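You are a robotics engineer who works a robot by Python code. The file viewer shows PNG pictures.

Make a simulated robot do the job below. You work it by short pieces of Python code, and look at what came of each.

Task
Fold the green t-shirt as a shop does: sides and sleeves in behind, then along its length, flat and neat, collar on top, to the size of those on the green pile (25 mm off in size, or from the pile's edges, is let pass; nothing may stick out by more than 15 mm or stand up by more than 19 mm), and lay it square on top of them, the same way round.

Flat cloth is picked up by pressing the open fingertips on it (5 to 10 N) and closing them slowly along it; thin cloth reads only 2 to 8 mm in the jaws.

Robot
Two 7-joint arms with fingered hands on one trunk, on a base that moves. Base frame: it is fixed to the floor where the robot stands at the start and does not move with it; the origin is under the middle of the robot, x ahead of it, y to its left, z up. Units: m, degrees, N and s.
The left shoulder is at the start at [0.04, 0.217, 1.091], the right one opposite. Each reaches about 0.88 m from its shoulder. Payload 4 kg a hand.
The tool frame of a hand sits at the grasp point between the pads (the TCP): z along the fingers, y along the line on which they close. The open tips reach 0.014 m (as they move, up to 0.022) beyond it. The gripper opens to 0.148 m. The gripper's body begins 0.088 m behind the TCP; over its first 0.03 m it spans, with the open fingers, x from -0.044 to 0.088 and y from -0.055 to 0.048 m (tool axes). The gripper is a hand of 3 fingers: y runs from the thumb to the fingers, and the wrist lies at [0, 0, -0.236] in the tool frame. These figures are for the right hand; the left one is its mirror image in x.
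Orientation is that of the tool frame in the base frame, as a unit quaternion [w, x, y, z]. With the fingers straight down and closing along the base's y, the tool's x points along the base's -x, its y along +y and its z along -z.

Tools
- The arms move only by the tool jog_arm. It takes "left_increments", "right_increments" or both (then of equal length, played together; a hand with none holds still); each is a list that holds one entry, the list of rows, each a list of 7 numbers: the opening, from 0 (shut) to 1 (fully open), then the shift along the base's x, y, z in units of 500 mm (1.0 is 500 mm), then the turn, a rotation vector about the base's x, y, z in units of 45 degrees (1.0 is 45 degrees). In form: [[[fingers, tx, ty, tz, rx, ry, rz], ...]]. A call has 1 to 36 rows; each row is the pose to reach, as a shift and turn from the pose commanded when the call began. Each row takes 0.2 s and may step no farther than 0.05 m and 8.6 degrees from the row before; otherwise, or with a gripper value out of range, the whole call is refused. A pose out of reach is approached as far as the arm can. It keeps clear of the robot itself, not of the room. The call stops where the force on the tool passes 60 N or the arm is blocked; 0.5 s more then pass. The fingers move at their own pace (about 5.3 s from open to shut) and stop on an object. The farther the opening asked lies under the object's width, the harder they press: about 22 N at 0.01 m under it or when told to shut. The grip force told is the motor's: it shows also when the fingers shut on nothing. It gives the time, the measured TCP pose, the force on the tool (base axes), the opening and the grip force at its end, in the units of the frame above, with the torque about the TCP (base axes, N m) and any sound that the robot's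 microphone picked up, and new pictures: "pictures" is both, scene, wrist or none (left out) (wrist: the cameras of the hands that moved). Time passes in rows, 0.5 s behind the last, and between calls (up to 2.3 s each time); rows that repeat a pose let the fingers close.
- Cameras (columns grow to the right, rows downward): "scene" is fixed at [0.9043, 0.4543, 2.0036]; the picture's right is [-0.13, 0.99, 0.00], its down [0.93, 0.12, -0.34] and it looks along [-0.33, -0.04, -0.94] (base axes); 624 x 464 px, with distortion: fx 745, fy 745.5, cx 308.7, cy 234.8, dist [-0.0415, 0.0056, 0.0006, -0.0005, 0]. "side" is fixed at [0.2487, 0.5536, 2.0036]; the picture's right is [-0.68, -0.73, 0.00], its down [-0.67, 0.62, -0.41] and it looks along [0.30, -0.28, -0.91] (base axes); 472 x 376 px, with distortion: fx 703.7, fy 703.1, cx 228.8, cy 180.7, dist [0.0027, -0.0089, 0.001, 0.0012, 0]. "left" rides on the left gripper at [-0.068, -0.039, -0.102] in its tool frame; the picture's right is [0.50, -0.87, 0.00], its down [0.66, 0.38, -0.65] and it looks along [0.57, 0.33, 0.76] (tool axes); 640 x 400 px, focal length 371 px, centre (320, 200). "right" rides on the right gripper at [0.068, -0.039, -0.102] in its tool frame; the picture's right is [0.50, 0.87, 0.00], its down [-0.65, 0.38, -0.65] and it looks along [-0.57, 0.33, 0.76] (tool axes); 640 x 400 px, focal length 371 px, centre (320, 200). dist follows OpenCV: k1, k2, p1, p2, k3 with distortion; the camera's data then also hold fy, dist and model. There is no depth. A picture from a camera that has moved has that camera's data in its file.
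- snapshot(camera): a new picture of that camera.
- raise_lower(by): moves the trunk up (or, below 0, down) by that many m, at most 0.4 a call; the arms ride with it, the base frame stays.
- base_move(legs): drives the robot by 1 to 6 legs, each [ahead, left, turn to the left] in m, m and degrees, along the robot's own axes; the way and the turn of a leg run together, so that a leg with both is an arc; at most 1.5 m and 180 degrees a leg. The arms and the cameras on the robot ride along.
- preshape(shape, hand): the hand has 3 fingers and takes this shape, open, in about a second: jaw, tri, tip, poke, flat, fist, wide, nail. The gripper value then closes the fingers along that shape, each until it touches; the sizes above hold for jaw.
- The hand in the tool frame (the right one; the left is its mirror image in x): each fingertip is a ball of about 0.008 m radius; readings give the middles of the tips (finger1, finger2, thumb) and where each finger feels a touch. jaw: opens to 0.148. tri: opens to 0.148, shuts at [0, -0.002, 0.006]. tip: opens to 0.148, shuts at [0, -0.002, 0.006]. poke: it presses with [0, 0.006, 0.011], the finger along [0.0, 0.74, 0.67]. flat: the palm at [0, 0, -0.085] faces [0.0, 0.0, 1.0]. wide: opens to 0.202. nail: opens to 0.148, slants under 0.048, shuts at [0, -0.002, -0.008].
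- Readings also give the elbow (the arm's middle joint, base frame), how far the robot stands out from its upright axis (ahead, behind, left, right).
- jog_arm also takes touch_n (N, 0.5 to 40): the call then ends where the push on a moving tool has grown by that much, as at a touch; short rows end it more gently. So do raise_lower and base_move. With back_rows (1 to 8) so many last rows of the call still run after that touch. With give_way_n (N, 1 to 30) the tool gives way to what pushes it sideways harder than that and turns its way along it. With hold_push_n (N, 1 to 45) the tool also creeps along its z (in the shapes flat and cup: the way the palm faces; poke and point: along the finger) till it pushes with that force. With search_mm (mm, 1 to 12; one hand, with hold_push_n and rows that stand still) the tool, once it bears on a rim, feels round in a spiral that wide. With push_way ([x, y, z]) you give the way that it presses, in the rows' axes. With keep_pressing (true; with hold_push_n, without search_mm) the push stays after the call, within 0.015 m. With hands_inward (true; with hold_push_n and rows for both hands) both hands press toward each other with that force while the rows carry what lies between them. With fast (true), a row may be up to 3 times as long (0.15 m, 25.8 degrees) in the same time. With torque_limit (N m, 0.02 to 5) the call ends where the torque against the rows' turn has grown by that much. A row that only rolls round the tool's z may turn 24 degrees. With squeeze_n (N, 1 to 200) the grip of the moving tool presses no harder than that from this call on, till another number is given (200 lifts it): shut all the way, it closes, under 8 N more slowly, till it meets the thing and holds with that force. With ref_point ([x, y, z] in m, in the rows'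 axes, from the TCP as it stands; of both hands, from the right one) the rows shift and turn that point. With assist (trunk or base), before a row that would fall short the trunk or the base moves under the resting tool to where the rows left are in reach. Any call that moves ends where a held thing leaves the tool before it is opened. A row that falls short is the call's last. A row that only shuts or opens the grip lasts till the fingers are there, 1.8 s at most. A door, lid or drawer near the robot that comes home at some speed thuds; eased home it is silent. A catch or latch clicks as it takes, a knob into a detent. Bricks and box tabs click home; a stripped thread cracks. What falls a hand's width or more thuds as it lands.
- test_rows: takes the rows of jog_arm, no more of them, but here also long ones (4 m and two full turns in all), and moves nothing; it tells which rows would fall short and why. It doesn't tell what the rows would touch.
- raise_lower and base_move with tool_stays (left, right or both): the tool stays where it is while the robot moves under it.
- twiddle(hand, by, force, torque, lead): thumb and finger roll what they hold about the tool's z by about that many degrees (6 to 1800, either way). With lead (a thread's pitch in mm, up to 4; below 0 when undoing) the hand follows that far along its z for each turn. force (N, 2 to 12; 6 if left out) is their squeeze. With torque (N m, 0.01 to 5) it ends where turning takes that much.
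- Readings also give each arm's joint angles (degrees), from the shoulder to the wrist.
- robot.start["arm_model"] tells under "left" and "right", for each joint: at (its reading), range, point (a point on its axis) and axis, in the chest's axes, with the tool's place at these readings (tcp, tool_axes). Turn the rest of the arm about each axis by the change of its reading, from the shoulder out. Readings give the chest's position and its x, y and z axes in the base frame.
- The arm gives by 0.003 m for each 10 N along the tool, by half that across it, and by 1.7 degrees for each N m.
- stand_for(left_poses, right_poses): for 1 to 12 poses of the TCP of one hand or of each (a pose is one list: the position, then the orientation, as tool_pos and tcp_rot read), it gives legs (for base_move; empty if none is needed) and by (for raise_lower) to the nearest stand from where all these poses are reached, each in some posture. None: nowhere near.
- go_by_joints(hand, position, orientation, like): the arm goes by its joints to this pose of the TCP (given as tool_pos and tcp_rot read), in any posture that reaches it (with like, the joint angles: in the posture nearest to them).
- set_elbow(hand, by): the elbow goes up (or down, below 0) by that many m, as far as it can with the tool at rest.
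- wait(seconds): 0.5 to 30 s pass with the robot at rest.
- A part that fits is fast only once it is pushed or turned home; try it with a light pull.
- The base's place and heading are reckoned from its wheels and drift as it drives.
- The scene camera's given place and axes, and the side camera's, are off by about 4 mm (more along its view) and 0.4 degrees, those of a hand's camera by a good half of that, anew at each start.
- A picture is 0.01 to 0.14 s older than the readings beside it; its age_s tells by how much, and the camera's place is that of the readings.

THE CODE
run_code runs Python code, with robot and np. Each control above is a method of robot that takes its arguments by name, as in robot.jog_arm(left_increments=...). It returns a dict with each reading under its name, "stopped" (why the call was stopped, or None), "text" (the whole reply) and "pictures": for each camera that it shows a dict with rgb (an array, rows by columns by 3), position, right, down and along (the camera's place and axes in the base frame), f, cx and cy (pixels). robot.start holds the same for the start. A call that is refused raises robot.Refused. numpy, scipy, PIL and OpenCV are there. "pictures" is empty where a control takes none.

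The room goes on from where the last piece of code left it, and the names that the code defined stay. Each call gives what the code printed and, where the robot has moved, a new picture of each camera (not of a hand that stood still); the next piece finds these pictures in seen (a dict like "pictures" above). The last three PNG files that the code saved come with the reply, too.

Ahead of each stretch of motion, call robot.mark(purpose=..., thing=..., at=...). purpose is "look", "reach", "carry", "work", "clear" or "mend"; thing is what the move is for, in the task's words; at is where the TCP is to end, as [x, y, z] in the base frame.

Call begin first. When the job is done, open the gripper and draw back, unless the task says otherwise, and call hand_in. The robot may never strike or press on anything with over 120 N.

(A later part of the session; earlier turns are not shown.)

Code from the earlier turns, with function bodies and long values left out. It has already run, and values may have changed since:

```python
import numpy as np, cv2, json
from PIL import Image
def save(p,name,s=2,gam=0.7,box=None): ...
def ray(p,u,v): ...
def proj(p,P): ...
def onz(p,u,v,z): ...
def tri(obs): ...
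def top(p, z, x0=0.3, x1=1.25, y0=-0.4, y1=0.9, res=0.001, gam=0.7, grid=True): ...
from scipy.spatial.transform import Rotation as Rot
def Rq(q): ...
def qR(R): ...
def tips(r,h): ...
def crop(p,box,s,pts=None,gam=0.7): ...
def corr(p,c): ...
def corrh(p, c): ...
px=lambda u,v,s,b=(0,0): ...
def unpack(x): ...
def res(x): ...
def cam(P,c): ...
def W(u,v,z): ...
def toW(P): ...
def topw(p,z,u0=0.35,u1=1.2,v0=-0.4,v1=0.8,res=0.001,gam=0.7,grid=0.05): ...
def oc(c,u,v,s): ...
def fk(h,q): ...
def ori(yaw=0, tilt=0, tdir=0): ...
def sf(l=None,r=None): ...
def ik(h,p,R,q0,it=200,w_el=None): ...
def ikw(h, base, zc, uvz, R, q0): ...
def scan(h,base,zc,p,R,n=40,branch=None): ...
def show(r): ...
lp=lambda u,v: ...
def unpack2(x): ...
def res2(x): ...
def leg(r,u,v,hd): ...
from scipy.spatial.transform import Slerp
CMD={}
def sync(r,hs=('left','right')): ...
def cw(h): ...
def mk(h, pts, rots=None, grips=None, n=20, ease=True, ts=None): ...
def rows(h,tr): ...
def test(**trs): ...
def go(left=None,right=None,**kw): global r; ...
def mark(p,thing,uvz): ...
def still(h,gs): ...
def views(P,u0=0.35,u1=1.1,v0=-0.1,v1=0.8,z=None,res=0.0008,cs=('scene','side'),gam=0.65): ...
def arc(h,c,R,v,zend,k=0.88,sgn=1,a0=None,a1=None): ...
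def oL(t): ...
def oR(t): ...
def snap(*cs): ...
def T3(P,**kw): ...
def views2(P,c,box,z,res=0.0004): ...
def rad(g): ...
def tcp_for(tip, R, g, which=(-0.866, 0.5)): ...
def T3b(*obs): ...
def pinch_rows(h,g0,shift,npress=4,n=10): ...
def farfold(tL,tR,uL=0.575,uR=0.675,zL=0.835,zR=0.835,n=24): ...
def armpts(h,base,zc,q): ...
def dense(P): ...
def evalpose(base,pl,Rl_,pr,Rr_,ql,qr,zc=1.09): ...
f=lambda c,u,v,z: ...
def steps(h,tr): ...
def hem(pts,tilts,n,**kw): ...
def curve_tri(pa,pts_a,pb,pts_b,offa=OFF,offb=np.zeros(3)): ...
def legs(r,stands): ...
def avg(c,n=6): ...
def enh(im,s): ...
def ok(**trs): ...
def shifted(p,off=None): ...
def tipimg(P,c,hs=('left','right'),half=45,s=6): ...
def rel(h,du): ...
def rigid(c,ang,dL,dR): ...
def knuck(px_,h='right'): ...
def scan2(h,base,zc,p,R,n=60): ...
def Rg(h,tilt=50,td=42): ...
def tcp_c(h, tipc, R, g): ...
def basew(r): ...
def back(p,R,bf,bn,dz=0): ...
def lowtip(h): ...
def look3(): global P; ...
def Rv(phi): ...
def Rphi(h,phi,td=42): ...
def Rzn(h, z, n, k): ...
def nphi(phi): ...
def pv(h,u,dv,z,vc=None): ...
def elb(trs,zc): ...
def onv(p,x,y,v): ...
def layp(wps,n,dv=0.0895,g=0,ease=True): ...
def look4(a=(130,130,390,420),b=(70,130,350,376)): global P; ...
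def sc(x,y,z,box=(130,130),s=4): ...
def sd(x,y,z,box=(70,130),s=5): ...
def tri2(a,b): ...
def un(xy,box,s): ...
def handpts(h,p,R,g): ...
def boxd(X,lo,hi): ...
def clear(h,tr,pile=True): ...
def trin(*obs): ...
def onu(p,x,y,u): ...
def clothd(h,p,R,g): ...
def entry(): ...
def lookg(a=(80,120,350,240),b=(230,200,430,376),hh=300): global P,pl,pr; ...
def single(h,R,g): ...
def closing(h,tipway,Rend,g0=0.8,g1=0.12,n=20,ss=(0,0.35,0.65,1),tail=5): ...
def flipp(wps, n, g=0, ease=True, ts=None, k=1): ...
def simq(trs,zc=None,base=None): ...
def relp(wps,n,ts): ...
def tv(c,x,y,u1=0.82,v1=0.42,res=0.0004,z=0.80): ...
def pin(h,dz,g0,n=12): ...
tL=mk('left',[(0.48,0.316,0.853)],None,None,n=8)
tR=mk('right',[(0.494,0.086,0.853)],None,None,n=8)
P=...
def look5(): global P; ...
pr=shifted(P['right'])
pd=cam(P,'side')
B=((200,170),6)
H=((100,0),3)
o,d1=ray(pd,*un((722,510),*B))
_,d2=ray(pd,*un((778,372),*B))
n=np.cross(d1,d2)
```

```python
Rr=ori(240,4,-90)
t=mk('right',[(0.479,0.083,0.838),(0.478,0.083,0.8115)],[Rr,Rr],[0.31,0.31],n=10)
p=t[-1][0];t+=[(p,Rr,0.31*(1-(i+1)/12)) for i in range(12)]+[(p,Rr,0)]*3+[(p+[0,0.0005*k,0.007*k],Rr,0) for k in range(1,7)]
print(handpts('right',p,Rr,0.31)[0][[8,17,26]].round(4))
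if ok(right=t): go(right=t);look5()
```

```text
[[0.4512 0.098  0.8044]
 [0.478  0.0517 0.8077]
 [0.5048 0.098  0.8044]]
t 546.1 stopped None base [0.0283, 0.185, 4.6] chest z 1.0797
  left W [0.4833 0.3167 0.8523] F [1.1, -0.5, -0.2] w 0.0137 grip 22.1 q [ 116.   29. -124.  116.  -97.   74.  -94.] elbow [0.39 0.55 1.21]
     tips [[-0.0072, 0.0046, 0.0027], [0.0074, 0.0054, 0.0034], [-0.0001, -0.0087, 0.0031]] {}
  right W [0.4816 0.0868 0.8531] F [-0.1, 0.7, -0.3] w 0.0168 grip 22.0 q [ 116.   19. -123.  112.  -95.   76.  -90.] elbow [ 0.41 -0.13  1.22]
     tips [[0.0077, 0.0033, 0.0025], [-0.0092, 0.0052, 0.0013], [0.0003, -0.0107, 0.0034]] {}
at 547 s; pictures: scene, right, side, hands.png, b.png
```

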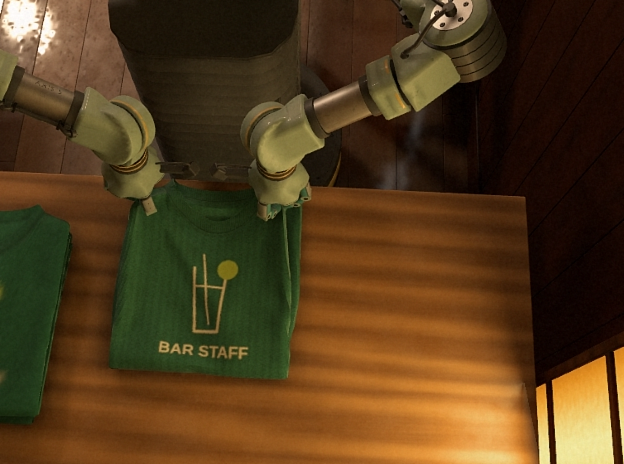

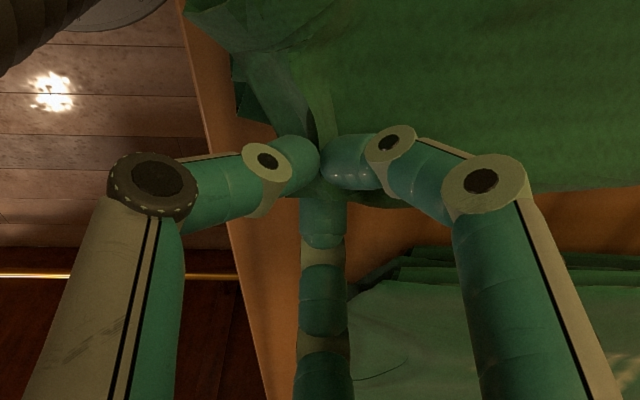

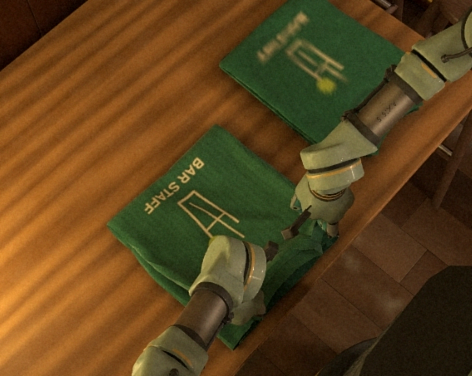

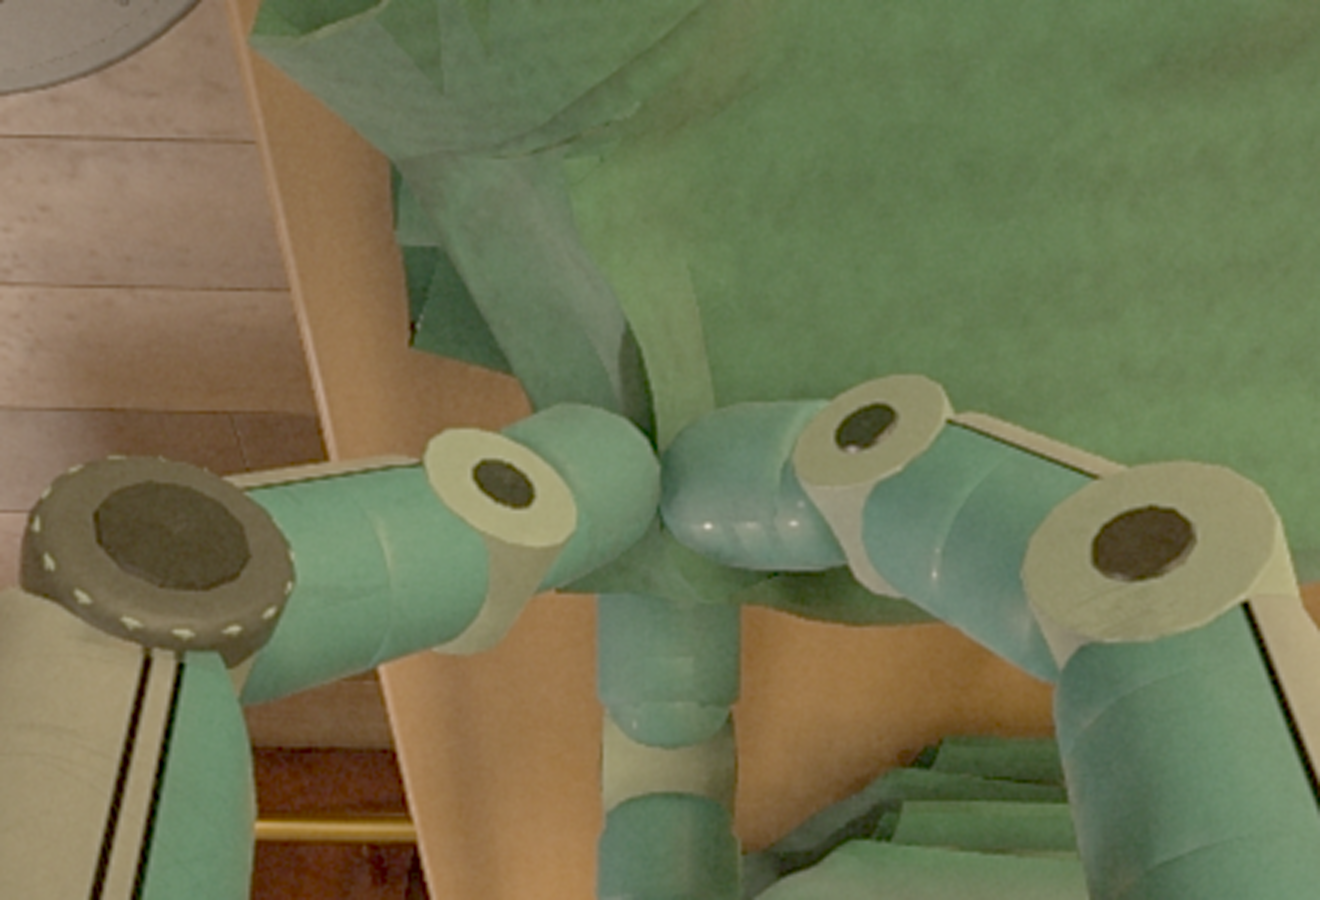

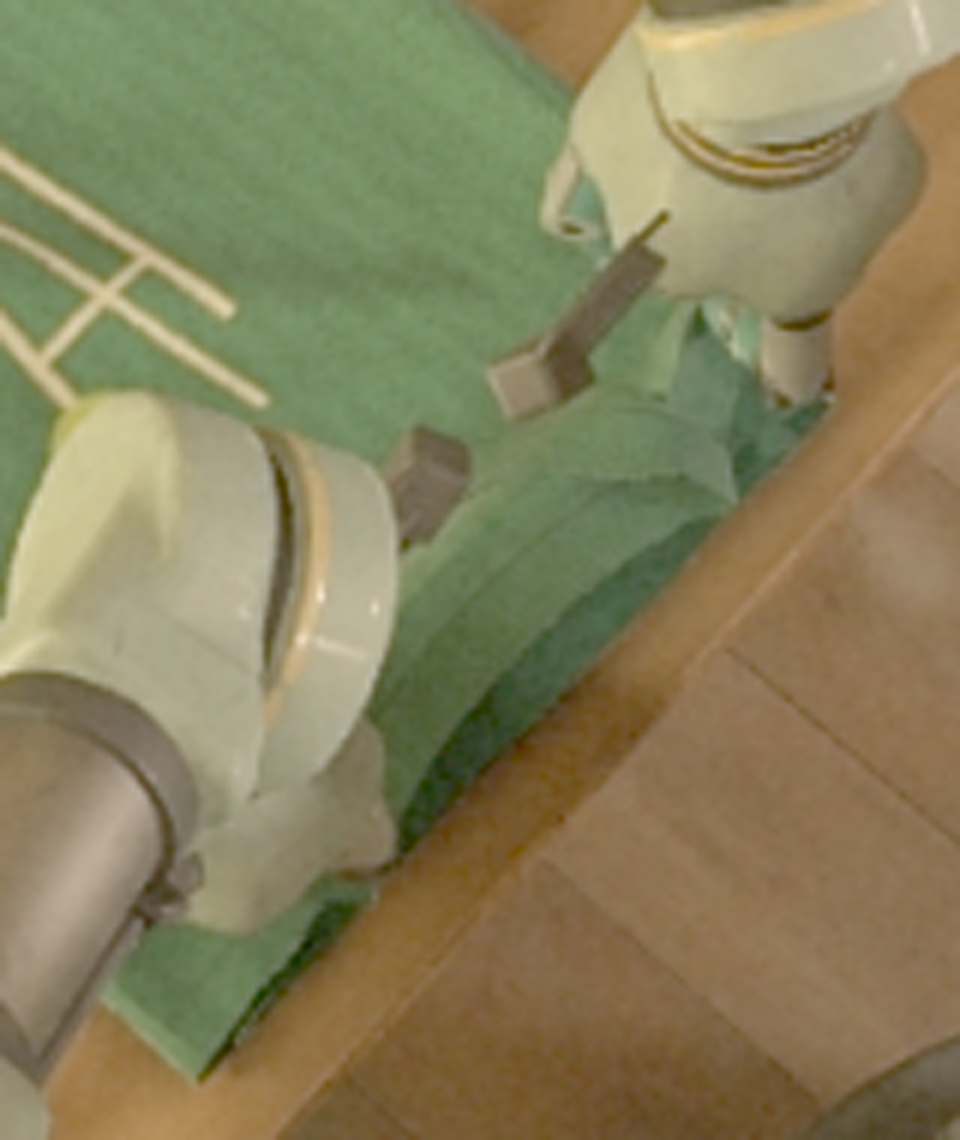

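```python
mark('work','green t-shirt: draw the front half forward to the length of the pile',(0.455,0.085,0.89))
tL=mk('left',[(0.474,0.319,0.89)],None,None,n=10);tR=mk('right',[(0.478,0.085,0.89)],None,None,n=10)
def look6():
    global P
    P=snap('left','right');P.update({c:avg(c,3) for c in('scene','side')})
    Image.fromarray(crop(cam(P,'side'),(200,170,360,360),6,gam=0.45)).save('b.png')
    views(P,0.38,0.82,0.0,0.42,0.80,0.0004,cs=('scene',))
if ok(left=tL,right=tR): go(left=tL,right=tR);look6()
```

```text
t 549.8 stopped None base [0.0283, 0.185, 4.6] chest z 1.0797
  left W [0.4778 0.3195 0.8893] F [0.6, 0.0, 0.2] w 0.0137 grip 21.5 q [ 121.   31. -122.  116.  -94.   78.  -98.] elbow [0.37 0.56 1.23]
     tips [[-0.0072, 0.0046, 0.0027], [0.0074, 0.0054, 0.0034], [-0.0001, -0.0087, 0.0031]] {}
  right W [0.4818 0.086  0.8903] F [0.3, 0.4, -0.4] w 0.0168 grip 22.3 q [ 120.   20. -121.  111.  -92.   79.  -94.] elbow [ 0.4  -0.14  1.24]
     tips [[0.0077, 0.0033, 0.0025], [-0.0092, 0.0052, 0.0013], [0.0003, -0.0107, 0.0034]] {}
at 550 s; pictures: scene, right, left, side, b.png, top_scene.png
```

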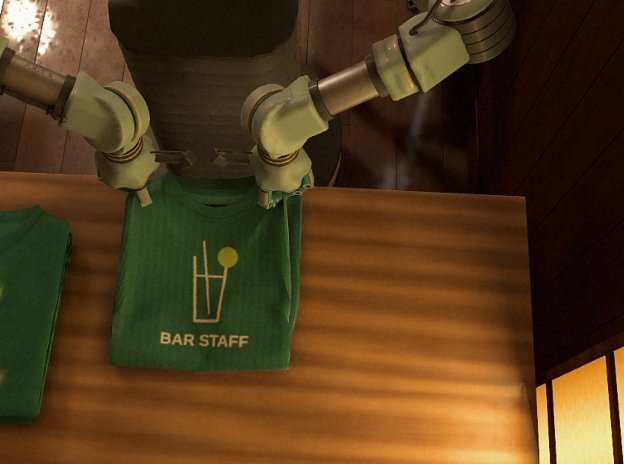

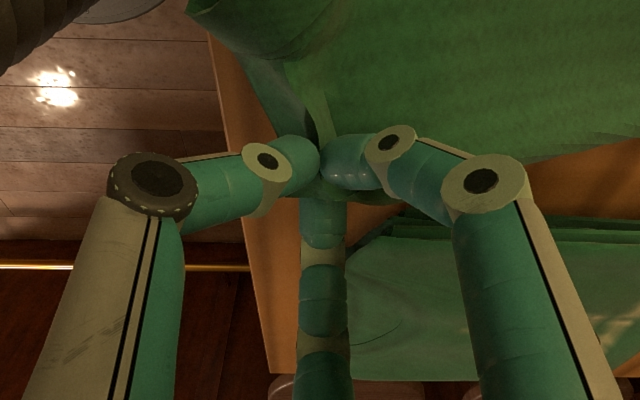

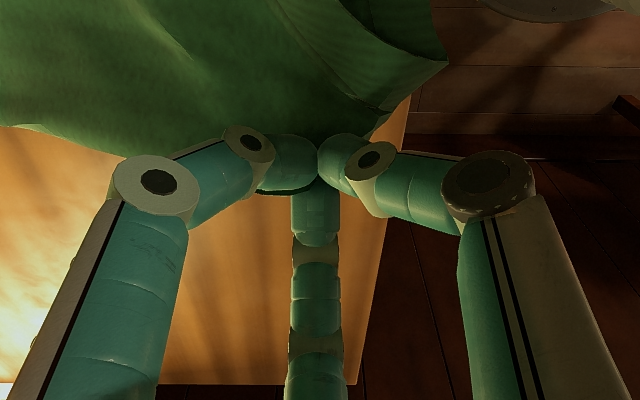

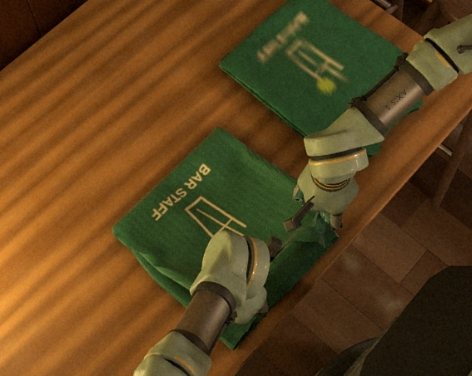

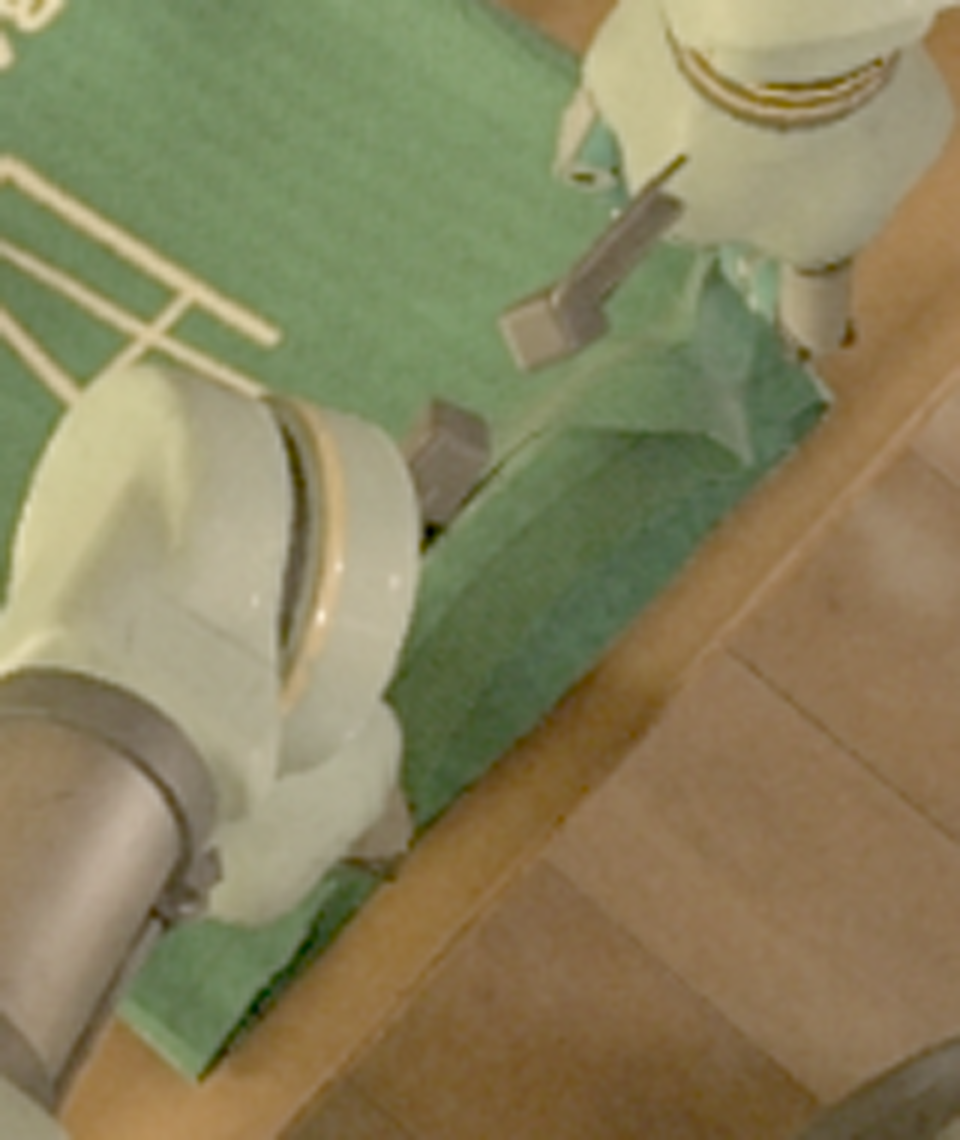

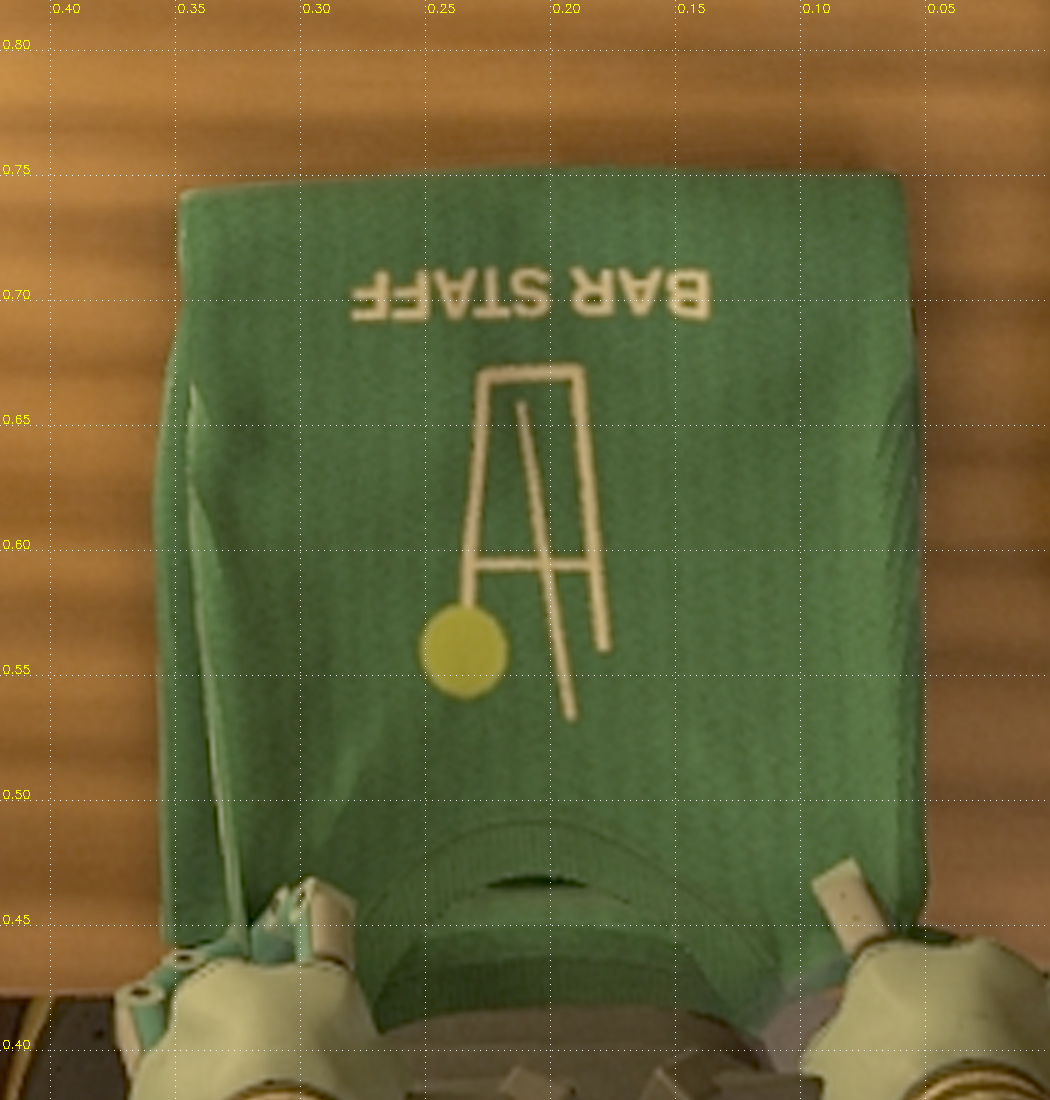

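```python
tL=mk('left',[(0.459,0.322,0.888),(0.446,0.325,0.855),(0.443,0.327,0.823)],[ori(-60,5,-90),ori(-60,18,-90),ori(-60,30,-90)],None,n=18)
tR=mk('right',[(0.458,0.087,0.888),(0.444,0.088,0.855),(0.441,0.088,0.823)],[ori(240,5,90),ori(240,18,90),ori(240,30,90)],None,n=18)
simq({'left':tL,'right':tR})
if ok(left=tL,right=tR): go(left=tL,right=tR);look6()
```

```text
left min [ 102.   31. -122.  116.  -95.   51. -104.] max [ 120.   54. -118.  124.  -91.   77.  -96.] end [ 102.   54. -118.  123.  -91.   51. -104.] err 0.0002 elbow v [0.562 0.677]
right min [ 101.   21. -121.  112.  -97.   48.  -94.] max [ 120.   45. -117.  124.  -92.   78.  -87.] end [ 101.   45. -117.  124.  -97.   48.  -91.] err 0.0002 elbow v [-0.278 -0.143]
t 554.1 stopped None base [0.0283, 0.185, 4.6] chest z 1.0784
  left W [0.4469 0.3275 0.8226] F [0.1, 0.3, 1.3] w 0.0137 grip 21.5 q [ 103.   55. -117.  124.  -92.   52. -104.] elbow [0.31 0.68 1.12]
     tips [[-0.0072, 0.0046, 0.0027], [0.0074, 0.0054, 0.0034], [-0.0001, -0.0087, 0.0031]] {}
  right W [0.4449 0.0884 0.8232] F [-0.7, 0.1, 0.1] w 0.0168 grip 21.6 q [ 102.   45. -117.  125.  -97.   48.  -90.] elbow [ 0.36 -0.28  1.12]
     tips [[0.0077, 0.0033, 0.0025], [-0.0076, 0.005, 0.0016], [0.0006, -0.0102, 0.0031]] {}
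at 555 s; pictures: scene, right, left, side, b.png, top_scene.png
```

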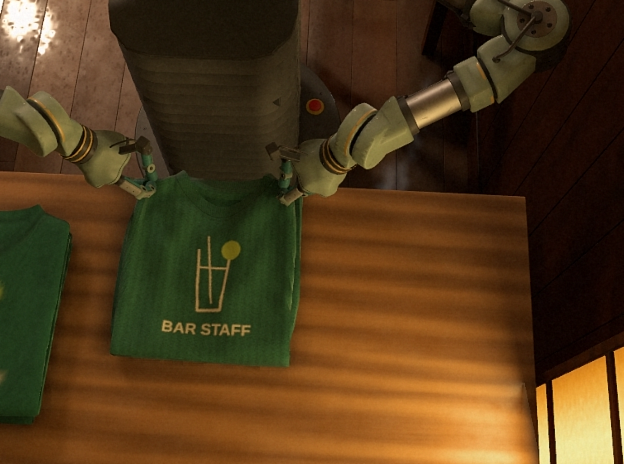

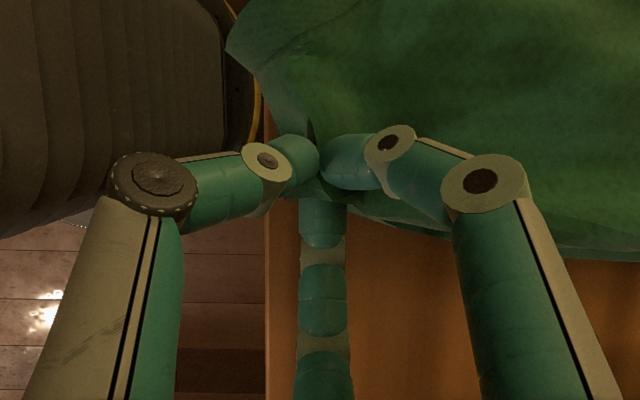

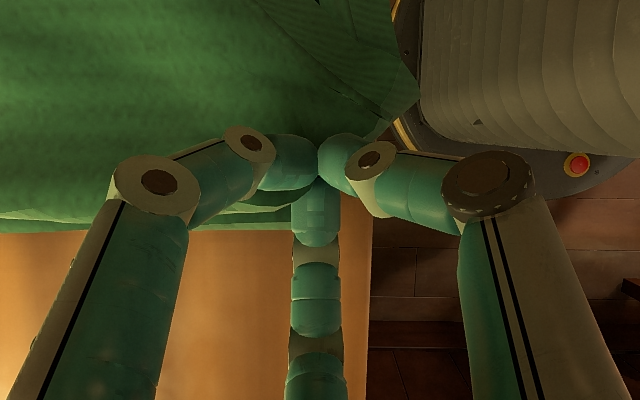

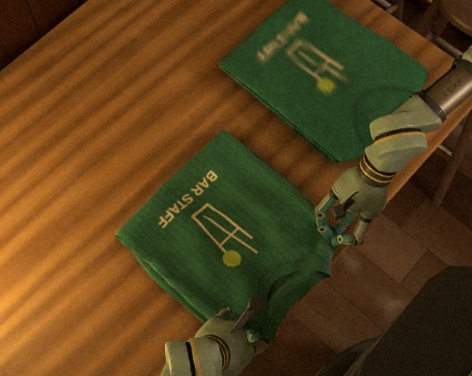

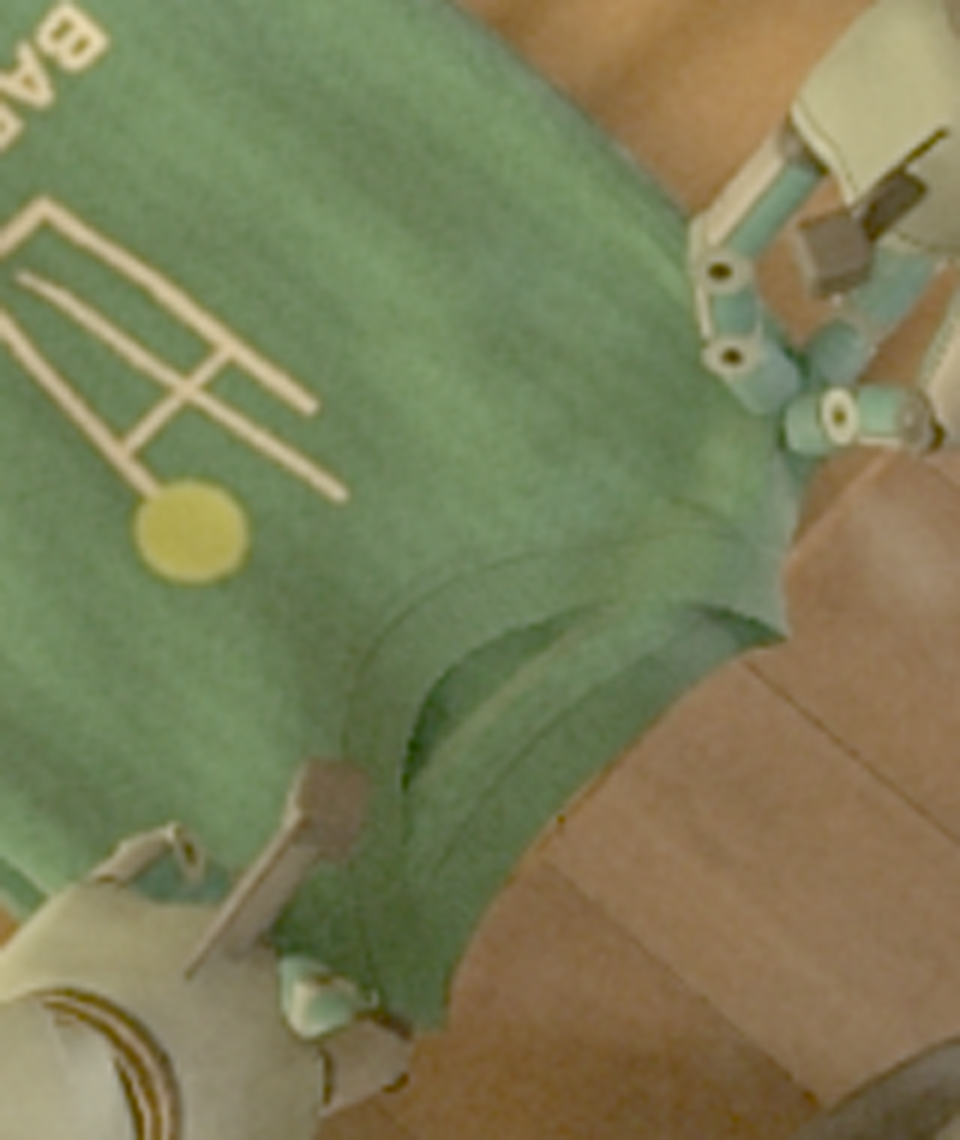

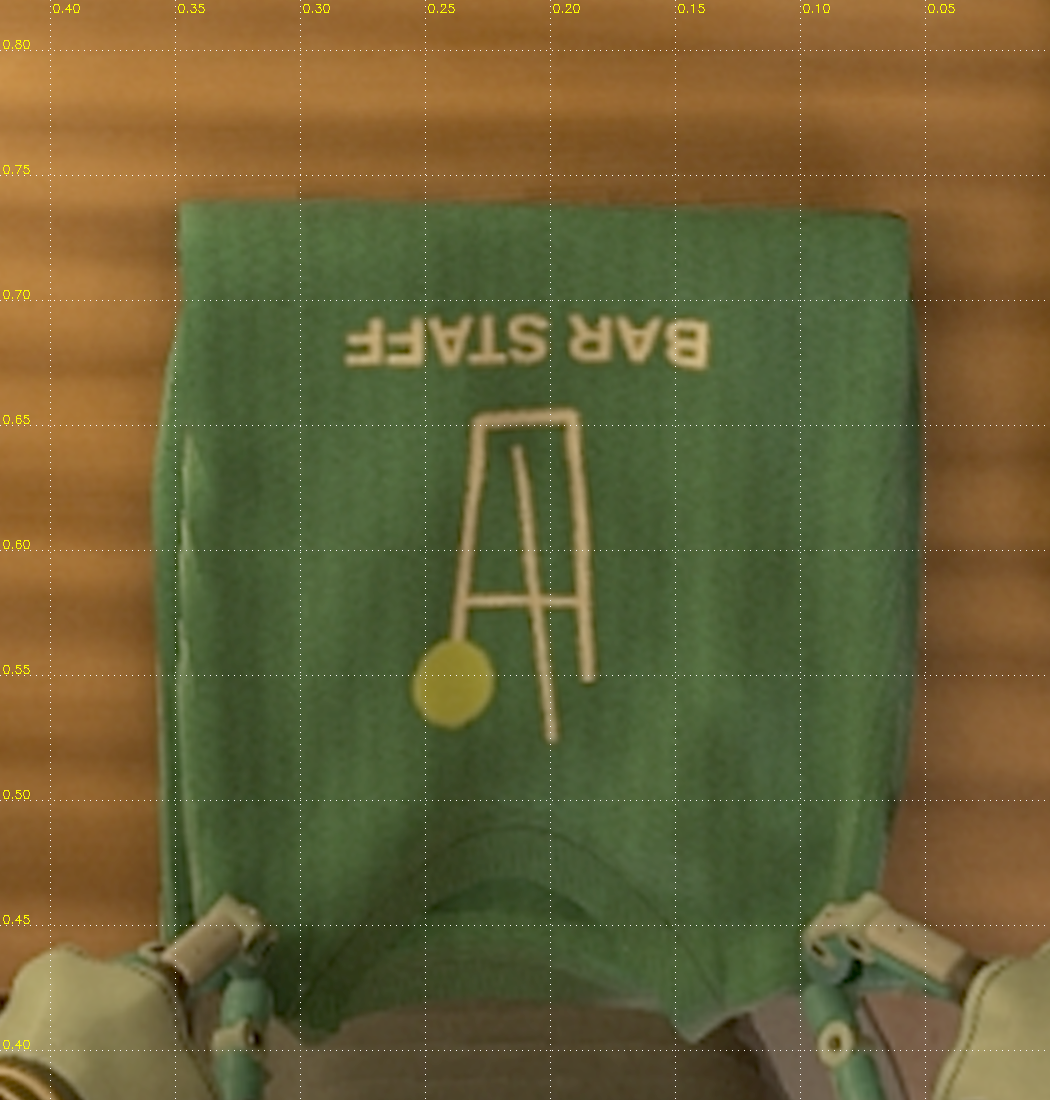

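```python
ZE=(0.12,-1,-0.1);PE=-60
RL=Rzn('left',ZE,nphi(PE),0);s1=Slerp([0,1],Rot.concatenate([CMD['left'][1],RL]));print(np.degrees((RL*CMD['left'][1].inv()).magnitude()))
s2=Slerp([0,1],Rot.concatenate([CMD['right'][1],ori(210)]))
cl,cr=cw('left'),cw('right')
tL=mk('left',[cl+[0,0.003,0.003],cl+[-0.004,0.022,0.03],(0.375,0.405,0.87),(0.335,0.415,0.80),(0.35,0.41,0.735)],[s1(0),s1(0.04),s1(0.45),s1(0.8),RL],[0.22,0.32,0.55,0.7,0.75],n=34,ease=False,ts=np.array([0,6,10,19,27,34])/34)
tR=mk('right',[cr+[0,-0.003,0.003],cr+[0,-0.018,0.03],(0.51,0.12,0.885),(0.592,0.2,0.86),(0.60,0.205,0.822)],[s2(0),s2(0.1),s2(0.55),s2(1),s2(1)],[0.22,0.36,0.68,0.96,1],n=34,ease=False,ts=np.array([0,6,10,19,28,34])/34)
simq({'left':tL,'right':tR});print(clear('left',tL),clear('right',tR),steps('left',tL),steps('right',tR),ok(left=tL,right=tR))
```

```text
176.69629274577238
left min [  10.   54. -147.   92. -164.  -76. -172.] max [ 111.  100.  -44.  144.  -91.   55. -104.] end [  25.   70.  -72.   92. -164.  -76. -172.] err 0.0441 elbow v [0.678 0.763]
right min [ 102.   -1. -121.   67.  -96.   48.  -92.] max [ 113.   47. -116.  126.  -85.   83.  -79.] end [ 103.   -1. -121.   67.  -86.   80.  -84.] err 0.0002 elbow v [-0.286 -0.005]
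left hand would fall short: row 16, 17, 18, 19, 20, 21, 22, 23, 27, 31, 32, 33, 34 (row 16: joint 4 at its end (1 is at the shoulder); short by 0.007 m and 5.0 degrees; another posture of the arm reaches the last pose; with assist the robot looks for a place from which the rows are in reach)
left fingertips at the last pose, as now bent (base frame): [[0.311, 0.435, 0.73], [0.318, 0.435, 0.744], [0.326, 0.438, 0.73]]
right fingertips at the last pose, as now bent (base frame): [[0.592, 0.258, 0.82], [0.58, 0.247, 0.82], [0.578, 0.265, 0.819]]
(0.0167, 5, 'f2') (0.0167, 5, 'f1') (np.float64(0.0127), np.float64(8.05)) (np.float64(0.0164), np.float64(2.11)) False
at 557 s; pictures: scene, side
```

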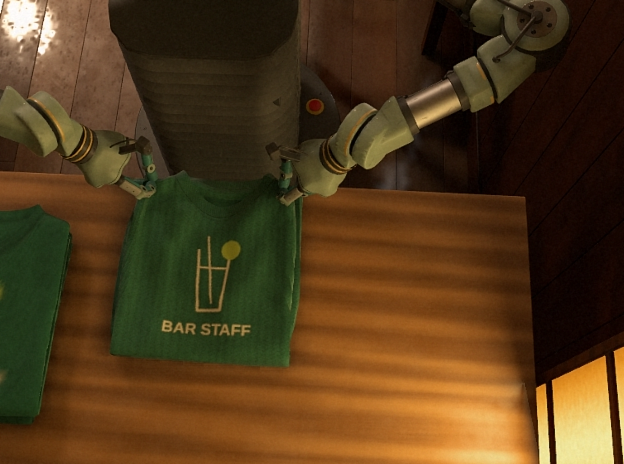

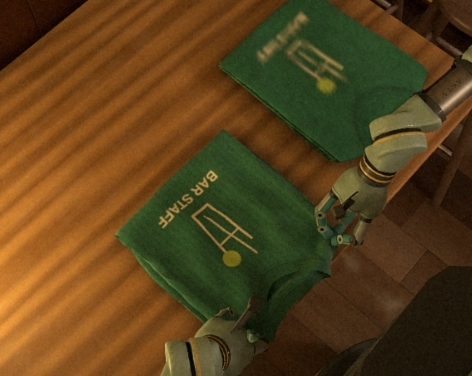

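```python
print(np.degrees((Rzn('left',(0,-1,-1.732),nphi(-240),0)*CMD['left'][1].inv()).magnitude()))
def Rk(h,zx,zz,phi,k=0): return Rzn(h,(zx,-1,zz),nphi(phi),k)
tL=mk('left',[cl+[0,0.003,0.003],cl+[-0.002,0.022,0.03],(0.39,0.40,0.865),(0.33,0.405,0.825),(0.33,0.405,0.765),(0.35,0.41,0.735)],[CMD['left'][1],Rk('left',0,-1.4,-232),Rk('left',0,-0.65,-185),Rk('left',0,-0.3,-135),Rk('left',0.05,-0.15,-88),Rk('left',0.12,-0.1,-60)],[0.22,0.32,0.45,0.58,0.7,0.75],n=36,ease=False,ts=np.array([0,6,9,17,25,32,36])/36)
tR=mk('right',[cr+[0,-0.003,0.003],cr+[0,-0.018,0.03],(0.51,0.12,0.885),(0.592,0.2,0.86),(0.60,0.205,0.822)],[s2(0),s2(0.1),s2(0.55),s2(1),s2(1)],[0.22,0.33,0.68,0.96,1],n=36,ease=False,ts=np.array([0,6,9,20,30,36])/36)
simq({'left':tL,'right':tR});print(clear('left',tL),clear('right',tR),steps('left',tL),steps('right',tR),ok(left=tL,right=tR))
```

```text
13.89755036993326
left min [  68.   54. -134.   99.  -92.   52. -122.] max [ 103.   85. -113.  123.    3.   69.  -61.] end [  68.   68. -134.   99.    3.   69.  -61.] err 0.0 elbow v [0.678 0.758]
right min [ 102.   -1. -121.   67.  -96.   48.  -92.] max [ 113.   47. -116.  126.  -85.   83.  -79.] end [ 103.   -1. -121.   67.  -86.   80.  -84.] err 0.0002 elbow v [-0.286 -0.005]
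left hand would fall short: row 36 (row 36: joint 5, 7 at its end (1 is at the shoulder); short by 0.002 m and 17.0 degrees; another posture of the arm reaches the last pose; with assist the robot looks for a place from which the rows are in reach)
left fingertips at the last pose, as now bent (base frame): [[0.311, 0.435, 0.73], [0.318, 0.435, 0.744], [0.326, 0.438, 0.73]]
right fingertips at the last pose, as now bent (base frame): [[0.592, 0.258, 0.82], [0.58, 0.247, 0.82], [0.578, 0.265, 0.819]]
(0.0014, 27, 'cam') (0.0167, 5, 'f1') (np.float64(0.0143), np.float64(7.88)) (np.float64(0.0147), np.float64(1.9)) False
at 557 s; pictures: scene, side
```

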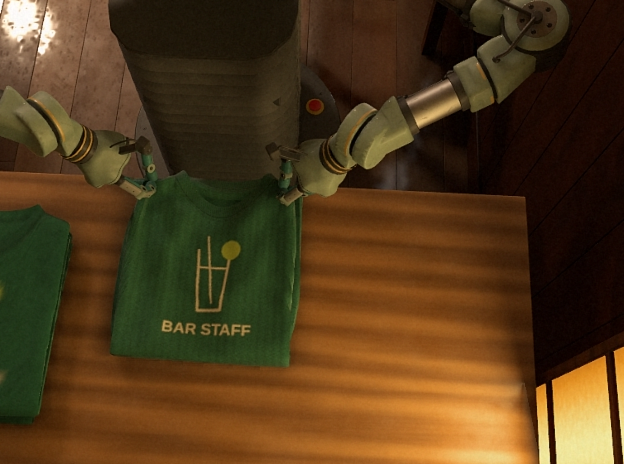

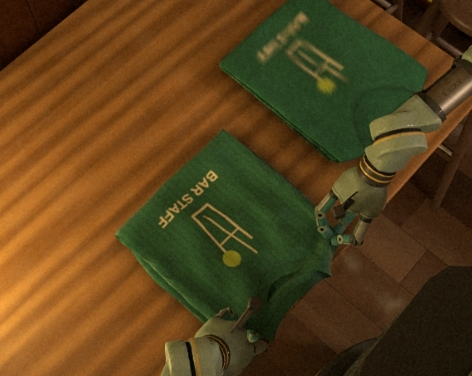

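```python
tL=mk('left',[cl+[0,0.003,0.003],cl+[-0.002,0.022,0.03],(0.39,0.40,0.868),(0.335,0.405,0.835),(0.315,0.405,0.79)],[CMD['left'][1],Rk('left',0,-1.4,-232),Rk('left',0,-0.7,-190),Rk('left',-0.05,-0.35,-145),Rk('left',-0.05,-0.2,-105)],[0.22,0.32,0.45,0.6,0.72],n=34,ease=False,ts=np.array([0,6,9,18,27,34])/34)
tR=mk('right',[cr+[0,-0.003,0.003],cr+[0,-0.018,0.03],(0.51,0.12,0.885),(0.592,0.2,0.86),(0.60,0.205,0.822)],[s2(0),s2(0.1),s2(0.55),s2(1),s2(1)],[0.22,0.33,0.68,0.96,1],n=34,ease=False,ts=np.array([0,6,9,19,28,34])/34)
simq({'left':tL});c=clear('left',tL);print(c,elb({'left':tL},1.079))
mark('clear','green t-shirt: let go of the shoulders',(0.60,0.205,0.822))
if c[0]>0.008 and elb({'left':tL},1.079)[0]<0.762 and ok(left=tL,right=tR):
    go(left=tL,right=tR)
    P={c:avg(c,3) for c in('scene','side')};views(P,0.34,0.78,0.0,0.42,0.80,0.0004)
```

```text
left min [  78.   54. -129.  111.  -92.   52. -122.] max [ 103.   84. -113.  123.  -19.   62.  -80.] end [  78.   79. -129.  111.  -19.   62.  -80.] err 0.0002 elbow v [0.678 0.757]
(0.0044, 31, 'cam') (np.float64(0.757), array([  77.,   78., -129.,  111.,  -19.,   62.,  -80.]))
at 557 s; pictures: none, as the robot has not moved
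```

```python
tL=mk('left',[cl+[0,0.003,0.003],cl+[-0.002,0.022,0.03],(0.385,0.40,0.868),(0.32,0.40,0.835),(0.306,0.40,0.785)],[CMD['left'][1],Rk('left',0,-1.4,-232),Rk('left',0,-0.7,-190),Rk('left',-0.05,-0.35,-145),Rk('left',-0.03,-0.2,-105)],[0.22,0.32,0.45,0.6,0.72],n=34,ease=False,ts=np.array([0,6,9,18,27,34])/34)
c=clear('left',tL);e=elb({'left':tL},1.079);print(c,e)
if c[0]>0.008 and e[0]<0.762 and ok(left=tL,right=tR):
    go(left=tL,right=tR)
    P={c:avg(c,3) for c in('scene','side')};views(P,0.34,0.78,0.0,0.42,0.80,0.0004)
```

```text
(0.0147, 30, 'cam') (np.float64(0.759), array([  76.,   79., -130.,  113.,  -17.,   59.,  -82.]))
t 565.2 stopped None base [0.0283, 0.185, 4.6] chest z 1.0789
  left W [0.3094 0.4014 0.7846] F [-0.1, -2.7, 1.5] w 0.1045 grip 0.0 q [  72.   80. -123.  113.  -20.   60.  -79.] elbow [0.16 0.75 1.04]
     tips [[-0.0529, 0.03, 0.0063], [0.053, 0.0295, 0.0058], [-0.0005, -0.0611, 0.0066]] {}
  right W [0.6042 0.2063 0.822 ] F [-0.3, 0.4, 0.7] w 0.147 grip 0.1 q [ 103.   -0. -120.   67.  -88.   81.  -84.] elbow [ 0.44 -0.01  1.15]
     tips [[0.0709, 0.0409, 0.0044], [-0.0708, 0.0408, 0.0057], [-0.0003, -0.0816, 0.0063]] {}
at 565 s; pictures: scene, right, left, side, top_scene.png, top_side.png
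```

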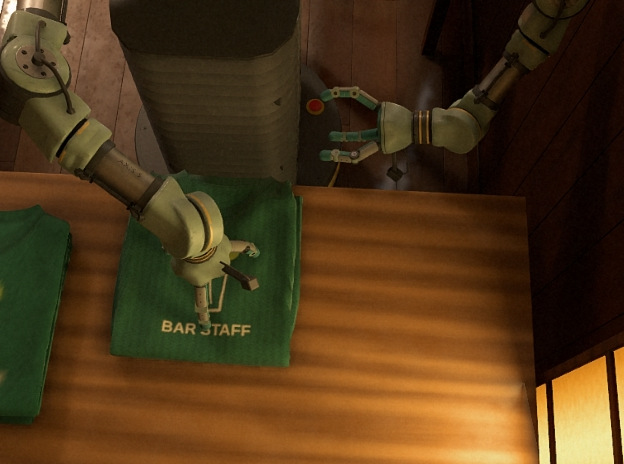

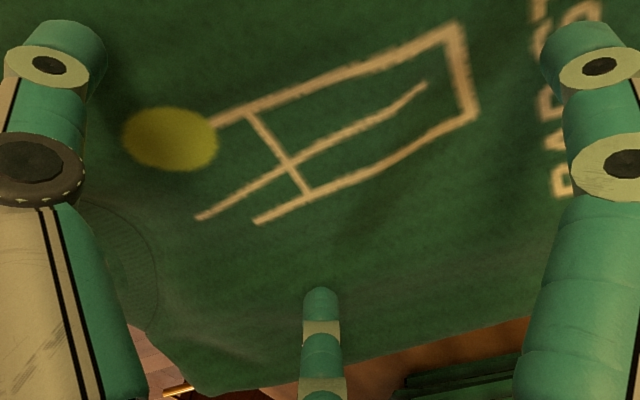

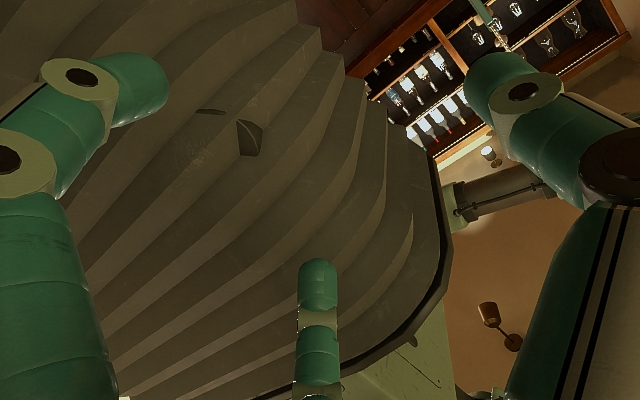

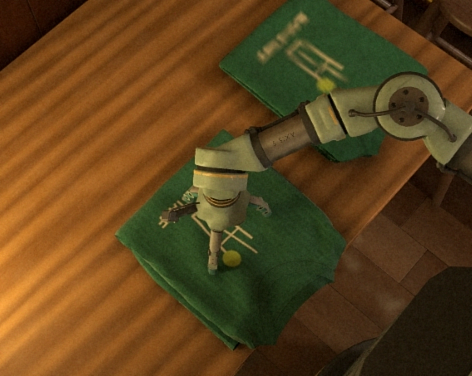

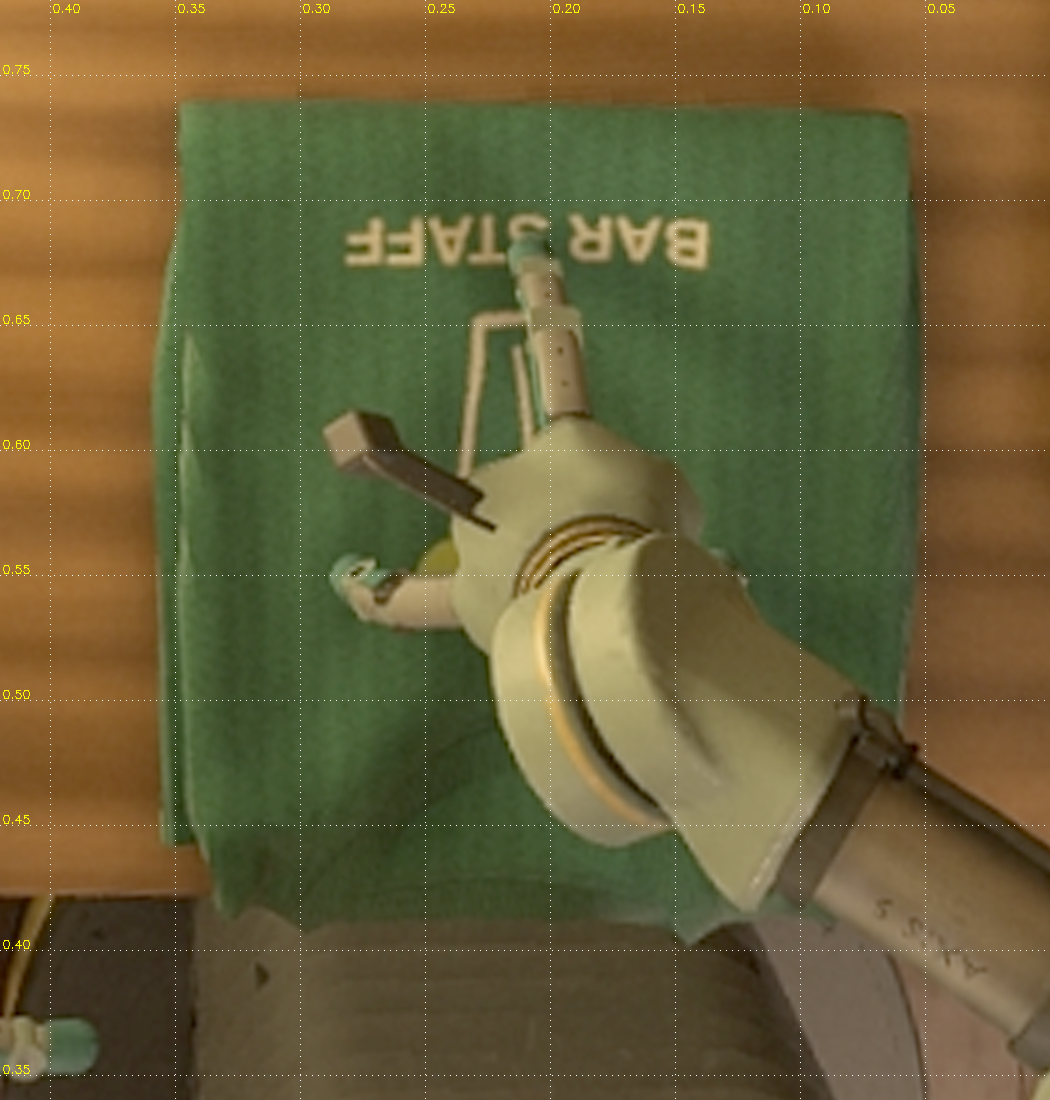

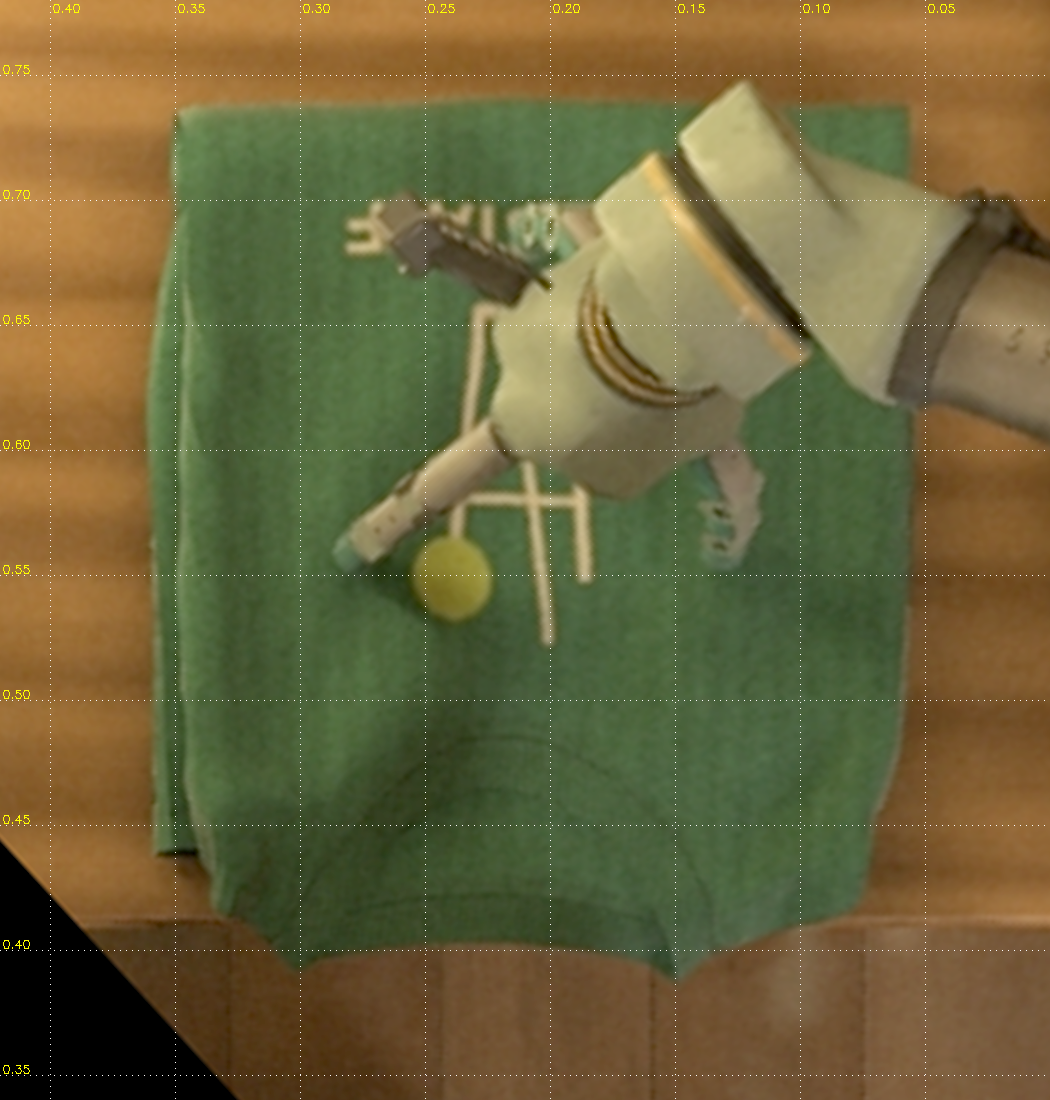

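```python
mark('work','green t-shirt: slide the collar end over the table edge',(0.475,0.205,0.802))
go(right=mk('right',[(0.60,0.205,0.811)],[ori(210)],[1],n=5),hold_push_n=8)
z=cw('right')[2]
if z<0.806:
    t=mk('right',[(0.475,0.205,z)],[ori(210)],[1],n=18)
    if ok(right=t): go(right=t,hold_push_n=7)
P={c:avg(c,3) for c in('scene','side')};views(P,0.28,0.72,0.0,0.42,0.80,0.0004)
```

```text
t 566.9 stopped None base [0.0283, 0.185, 4.6] chest z 1.0789
  left W [0.3092 0.4014 0.7848] F [-0.1, -2.8, 1.2] w 0.1045 grip 0.0 q [  72.   80. -123.  113.  -20.   60.  -79.] elbow [0.16 0.75 1.04]
     tips [[-0.0529, 0.03, 0.0063], [0.053, 0.0295, 0.0058], [-0.0005, -0.0611, 0.0066]] {}
  right W [0.6039 0.2054 0.7998] F [0.3, -0.1, 6.9] w 0.1474 grip 0.1 q [ 101.   -1. -120.   67.  -88.   79.  -83.] elbow [ 0.45 -0.01  1.13]
     tips [[0.0722, 0.0406, 0.0055], [-0.0722, 0.041, 0.0048], [-0.0002, -0.0825, 0.0055]] {}
t 571.0 stopped None base [0.0283, 0.185, 4.6] chest z 1.0789
  left W [0.3093 0.4014 0.7847] F [-0.2, -2.8, 1.3] w 0.1045 grip 0.0 q [  72.   80. -123.  113.  -20.   60.  -79.] elbow [0.16 0.75 1.04]
     tips [[-0.0529, 0.03, 0.0063], [0.053, 0.0295, 0.0058], [-0.0005, -0.0611, 0.0066]] {}
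  right W [0.4802 0.206  0.8001] F [2.4, 1.2, 6.7] w 0.147 grip 0.0 q [ 106.    4. -119.  100.  -97.   71.  -51.] elbow [ 0.44 -0.04  1.17]
     tips [[0.0711, 0.0422, 0.0056], [-0.0712, 0.0413, 0.0057], [-0.0002, -0.0822, 0.0056]] {}
at 572 s; pictures: scene, right, side, top_scene.png, top_side.png
```

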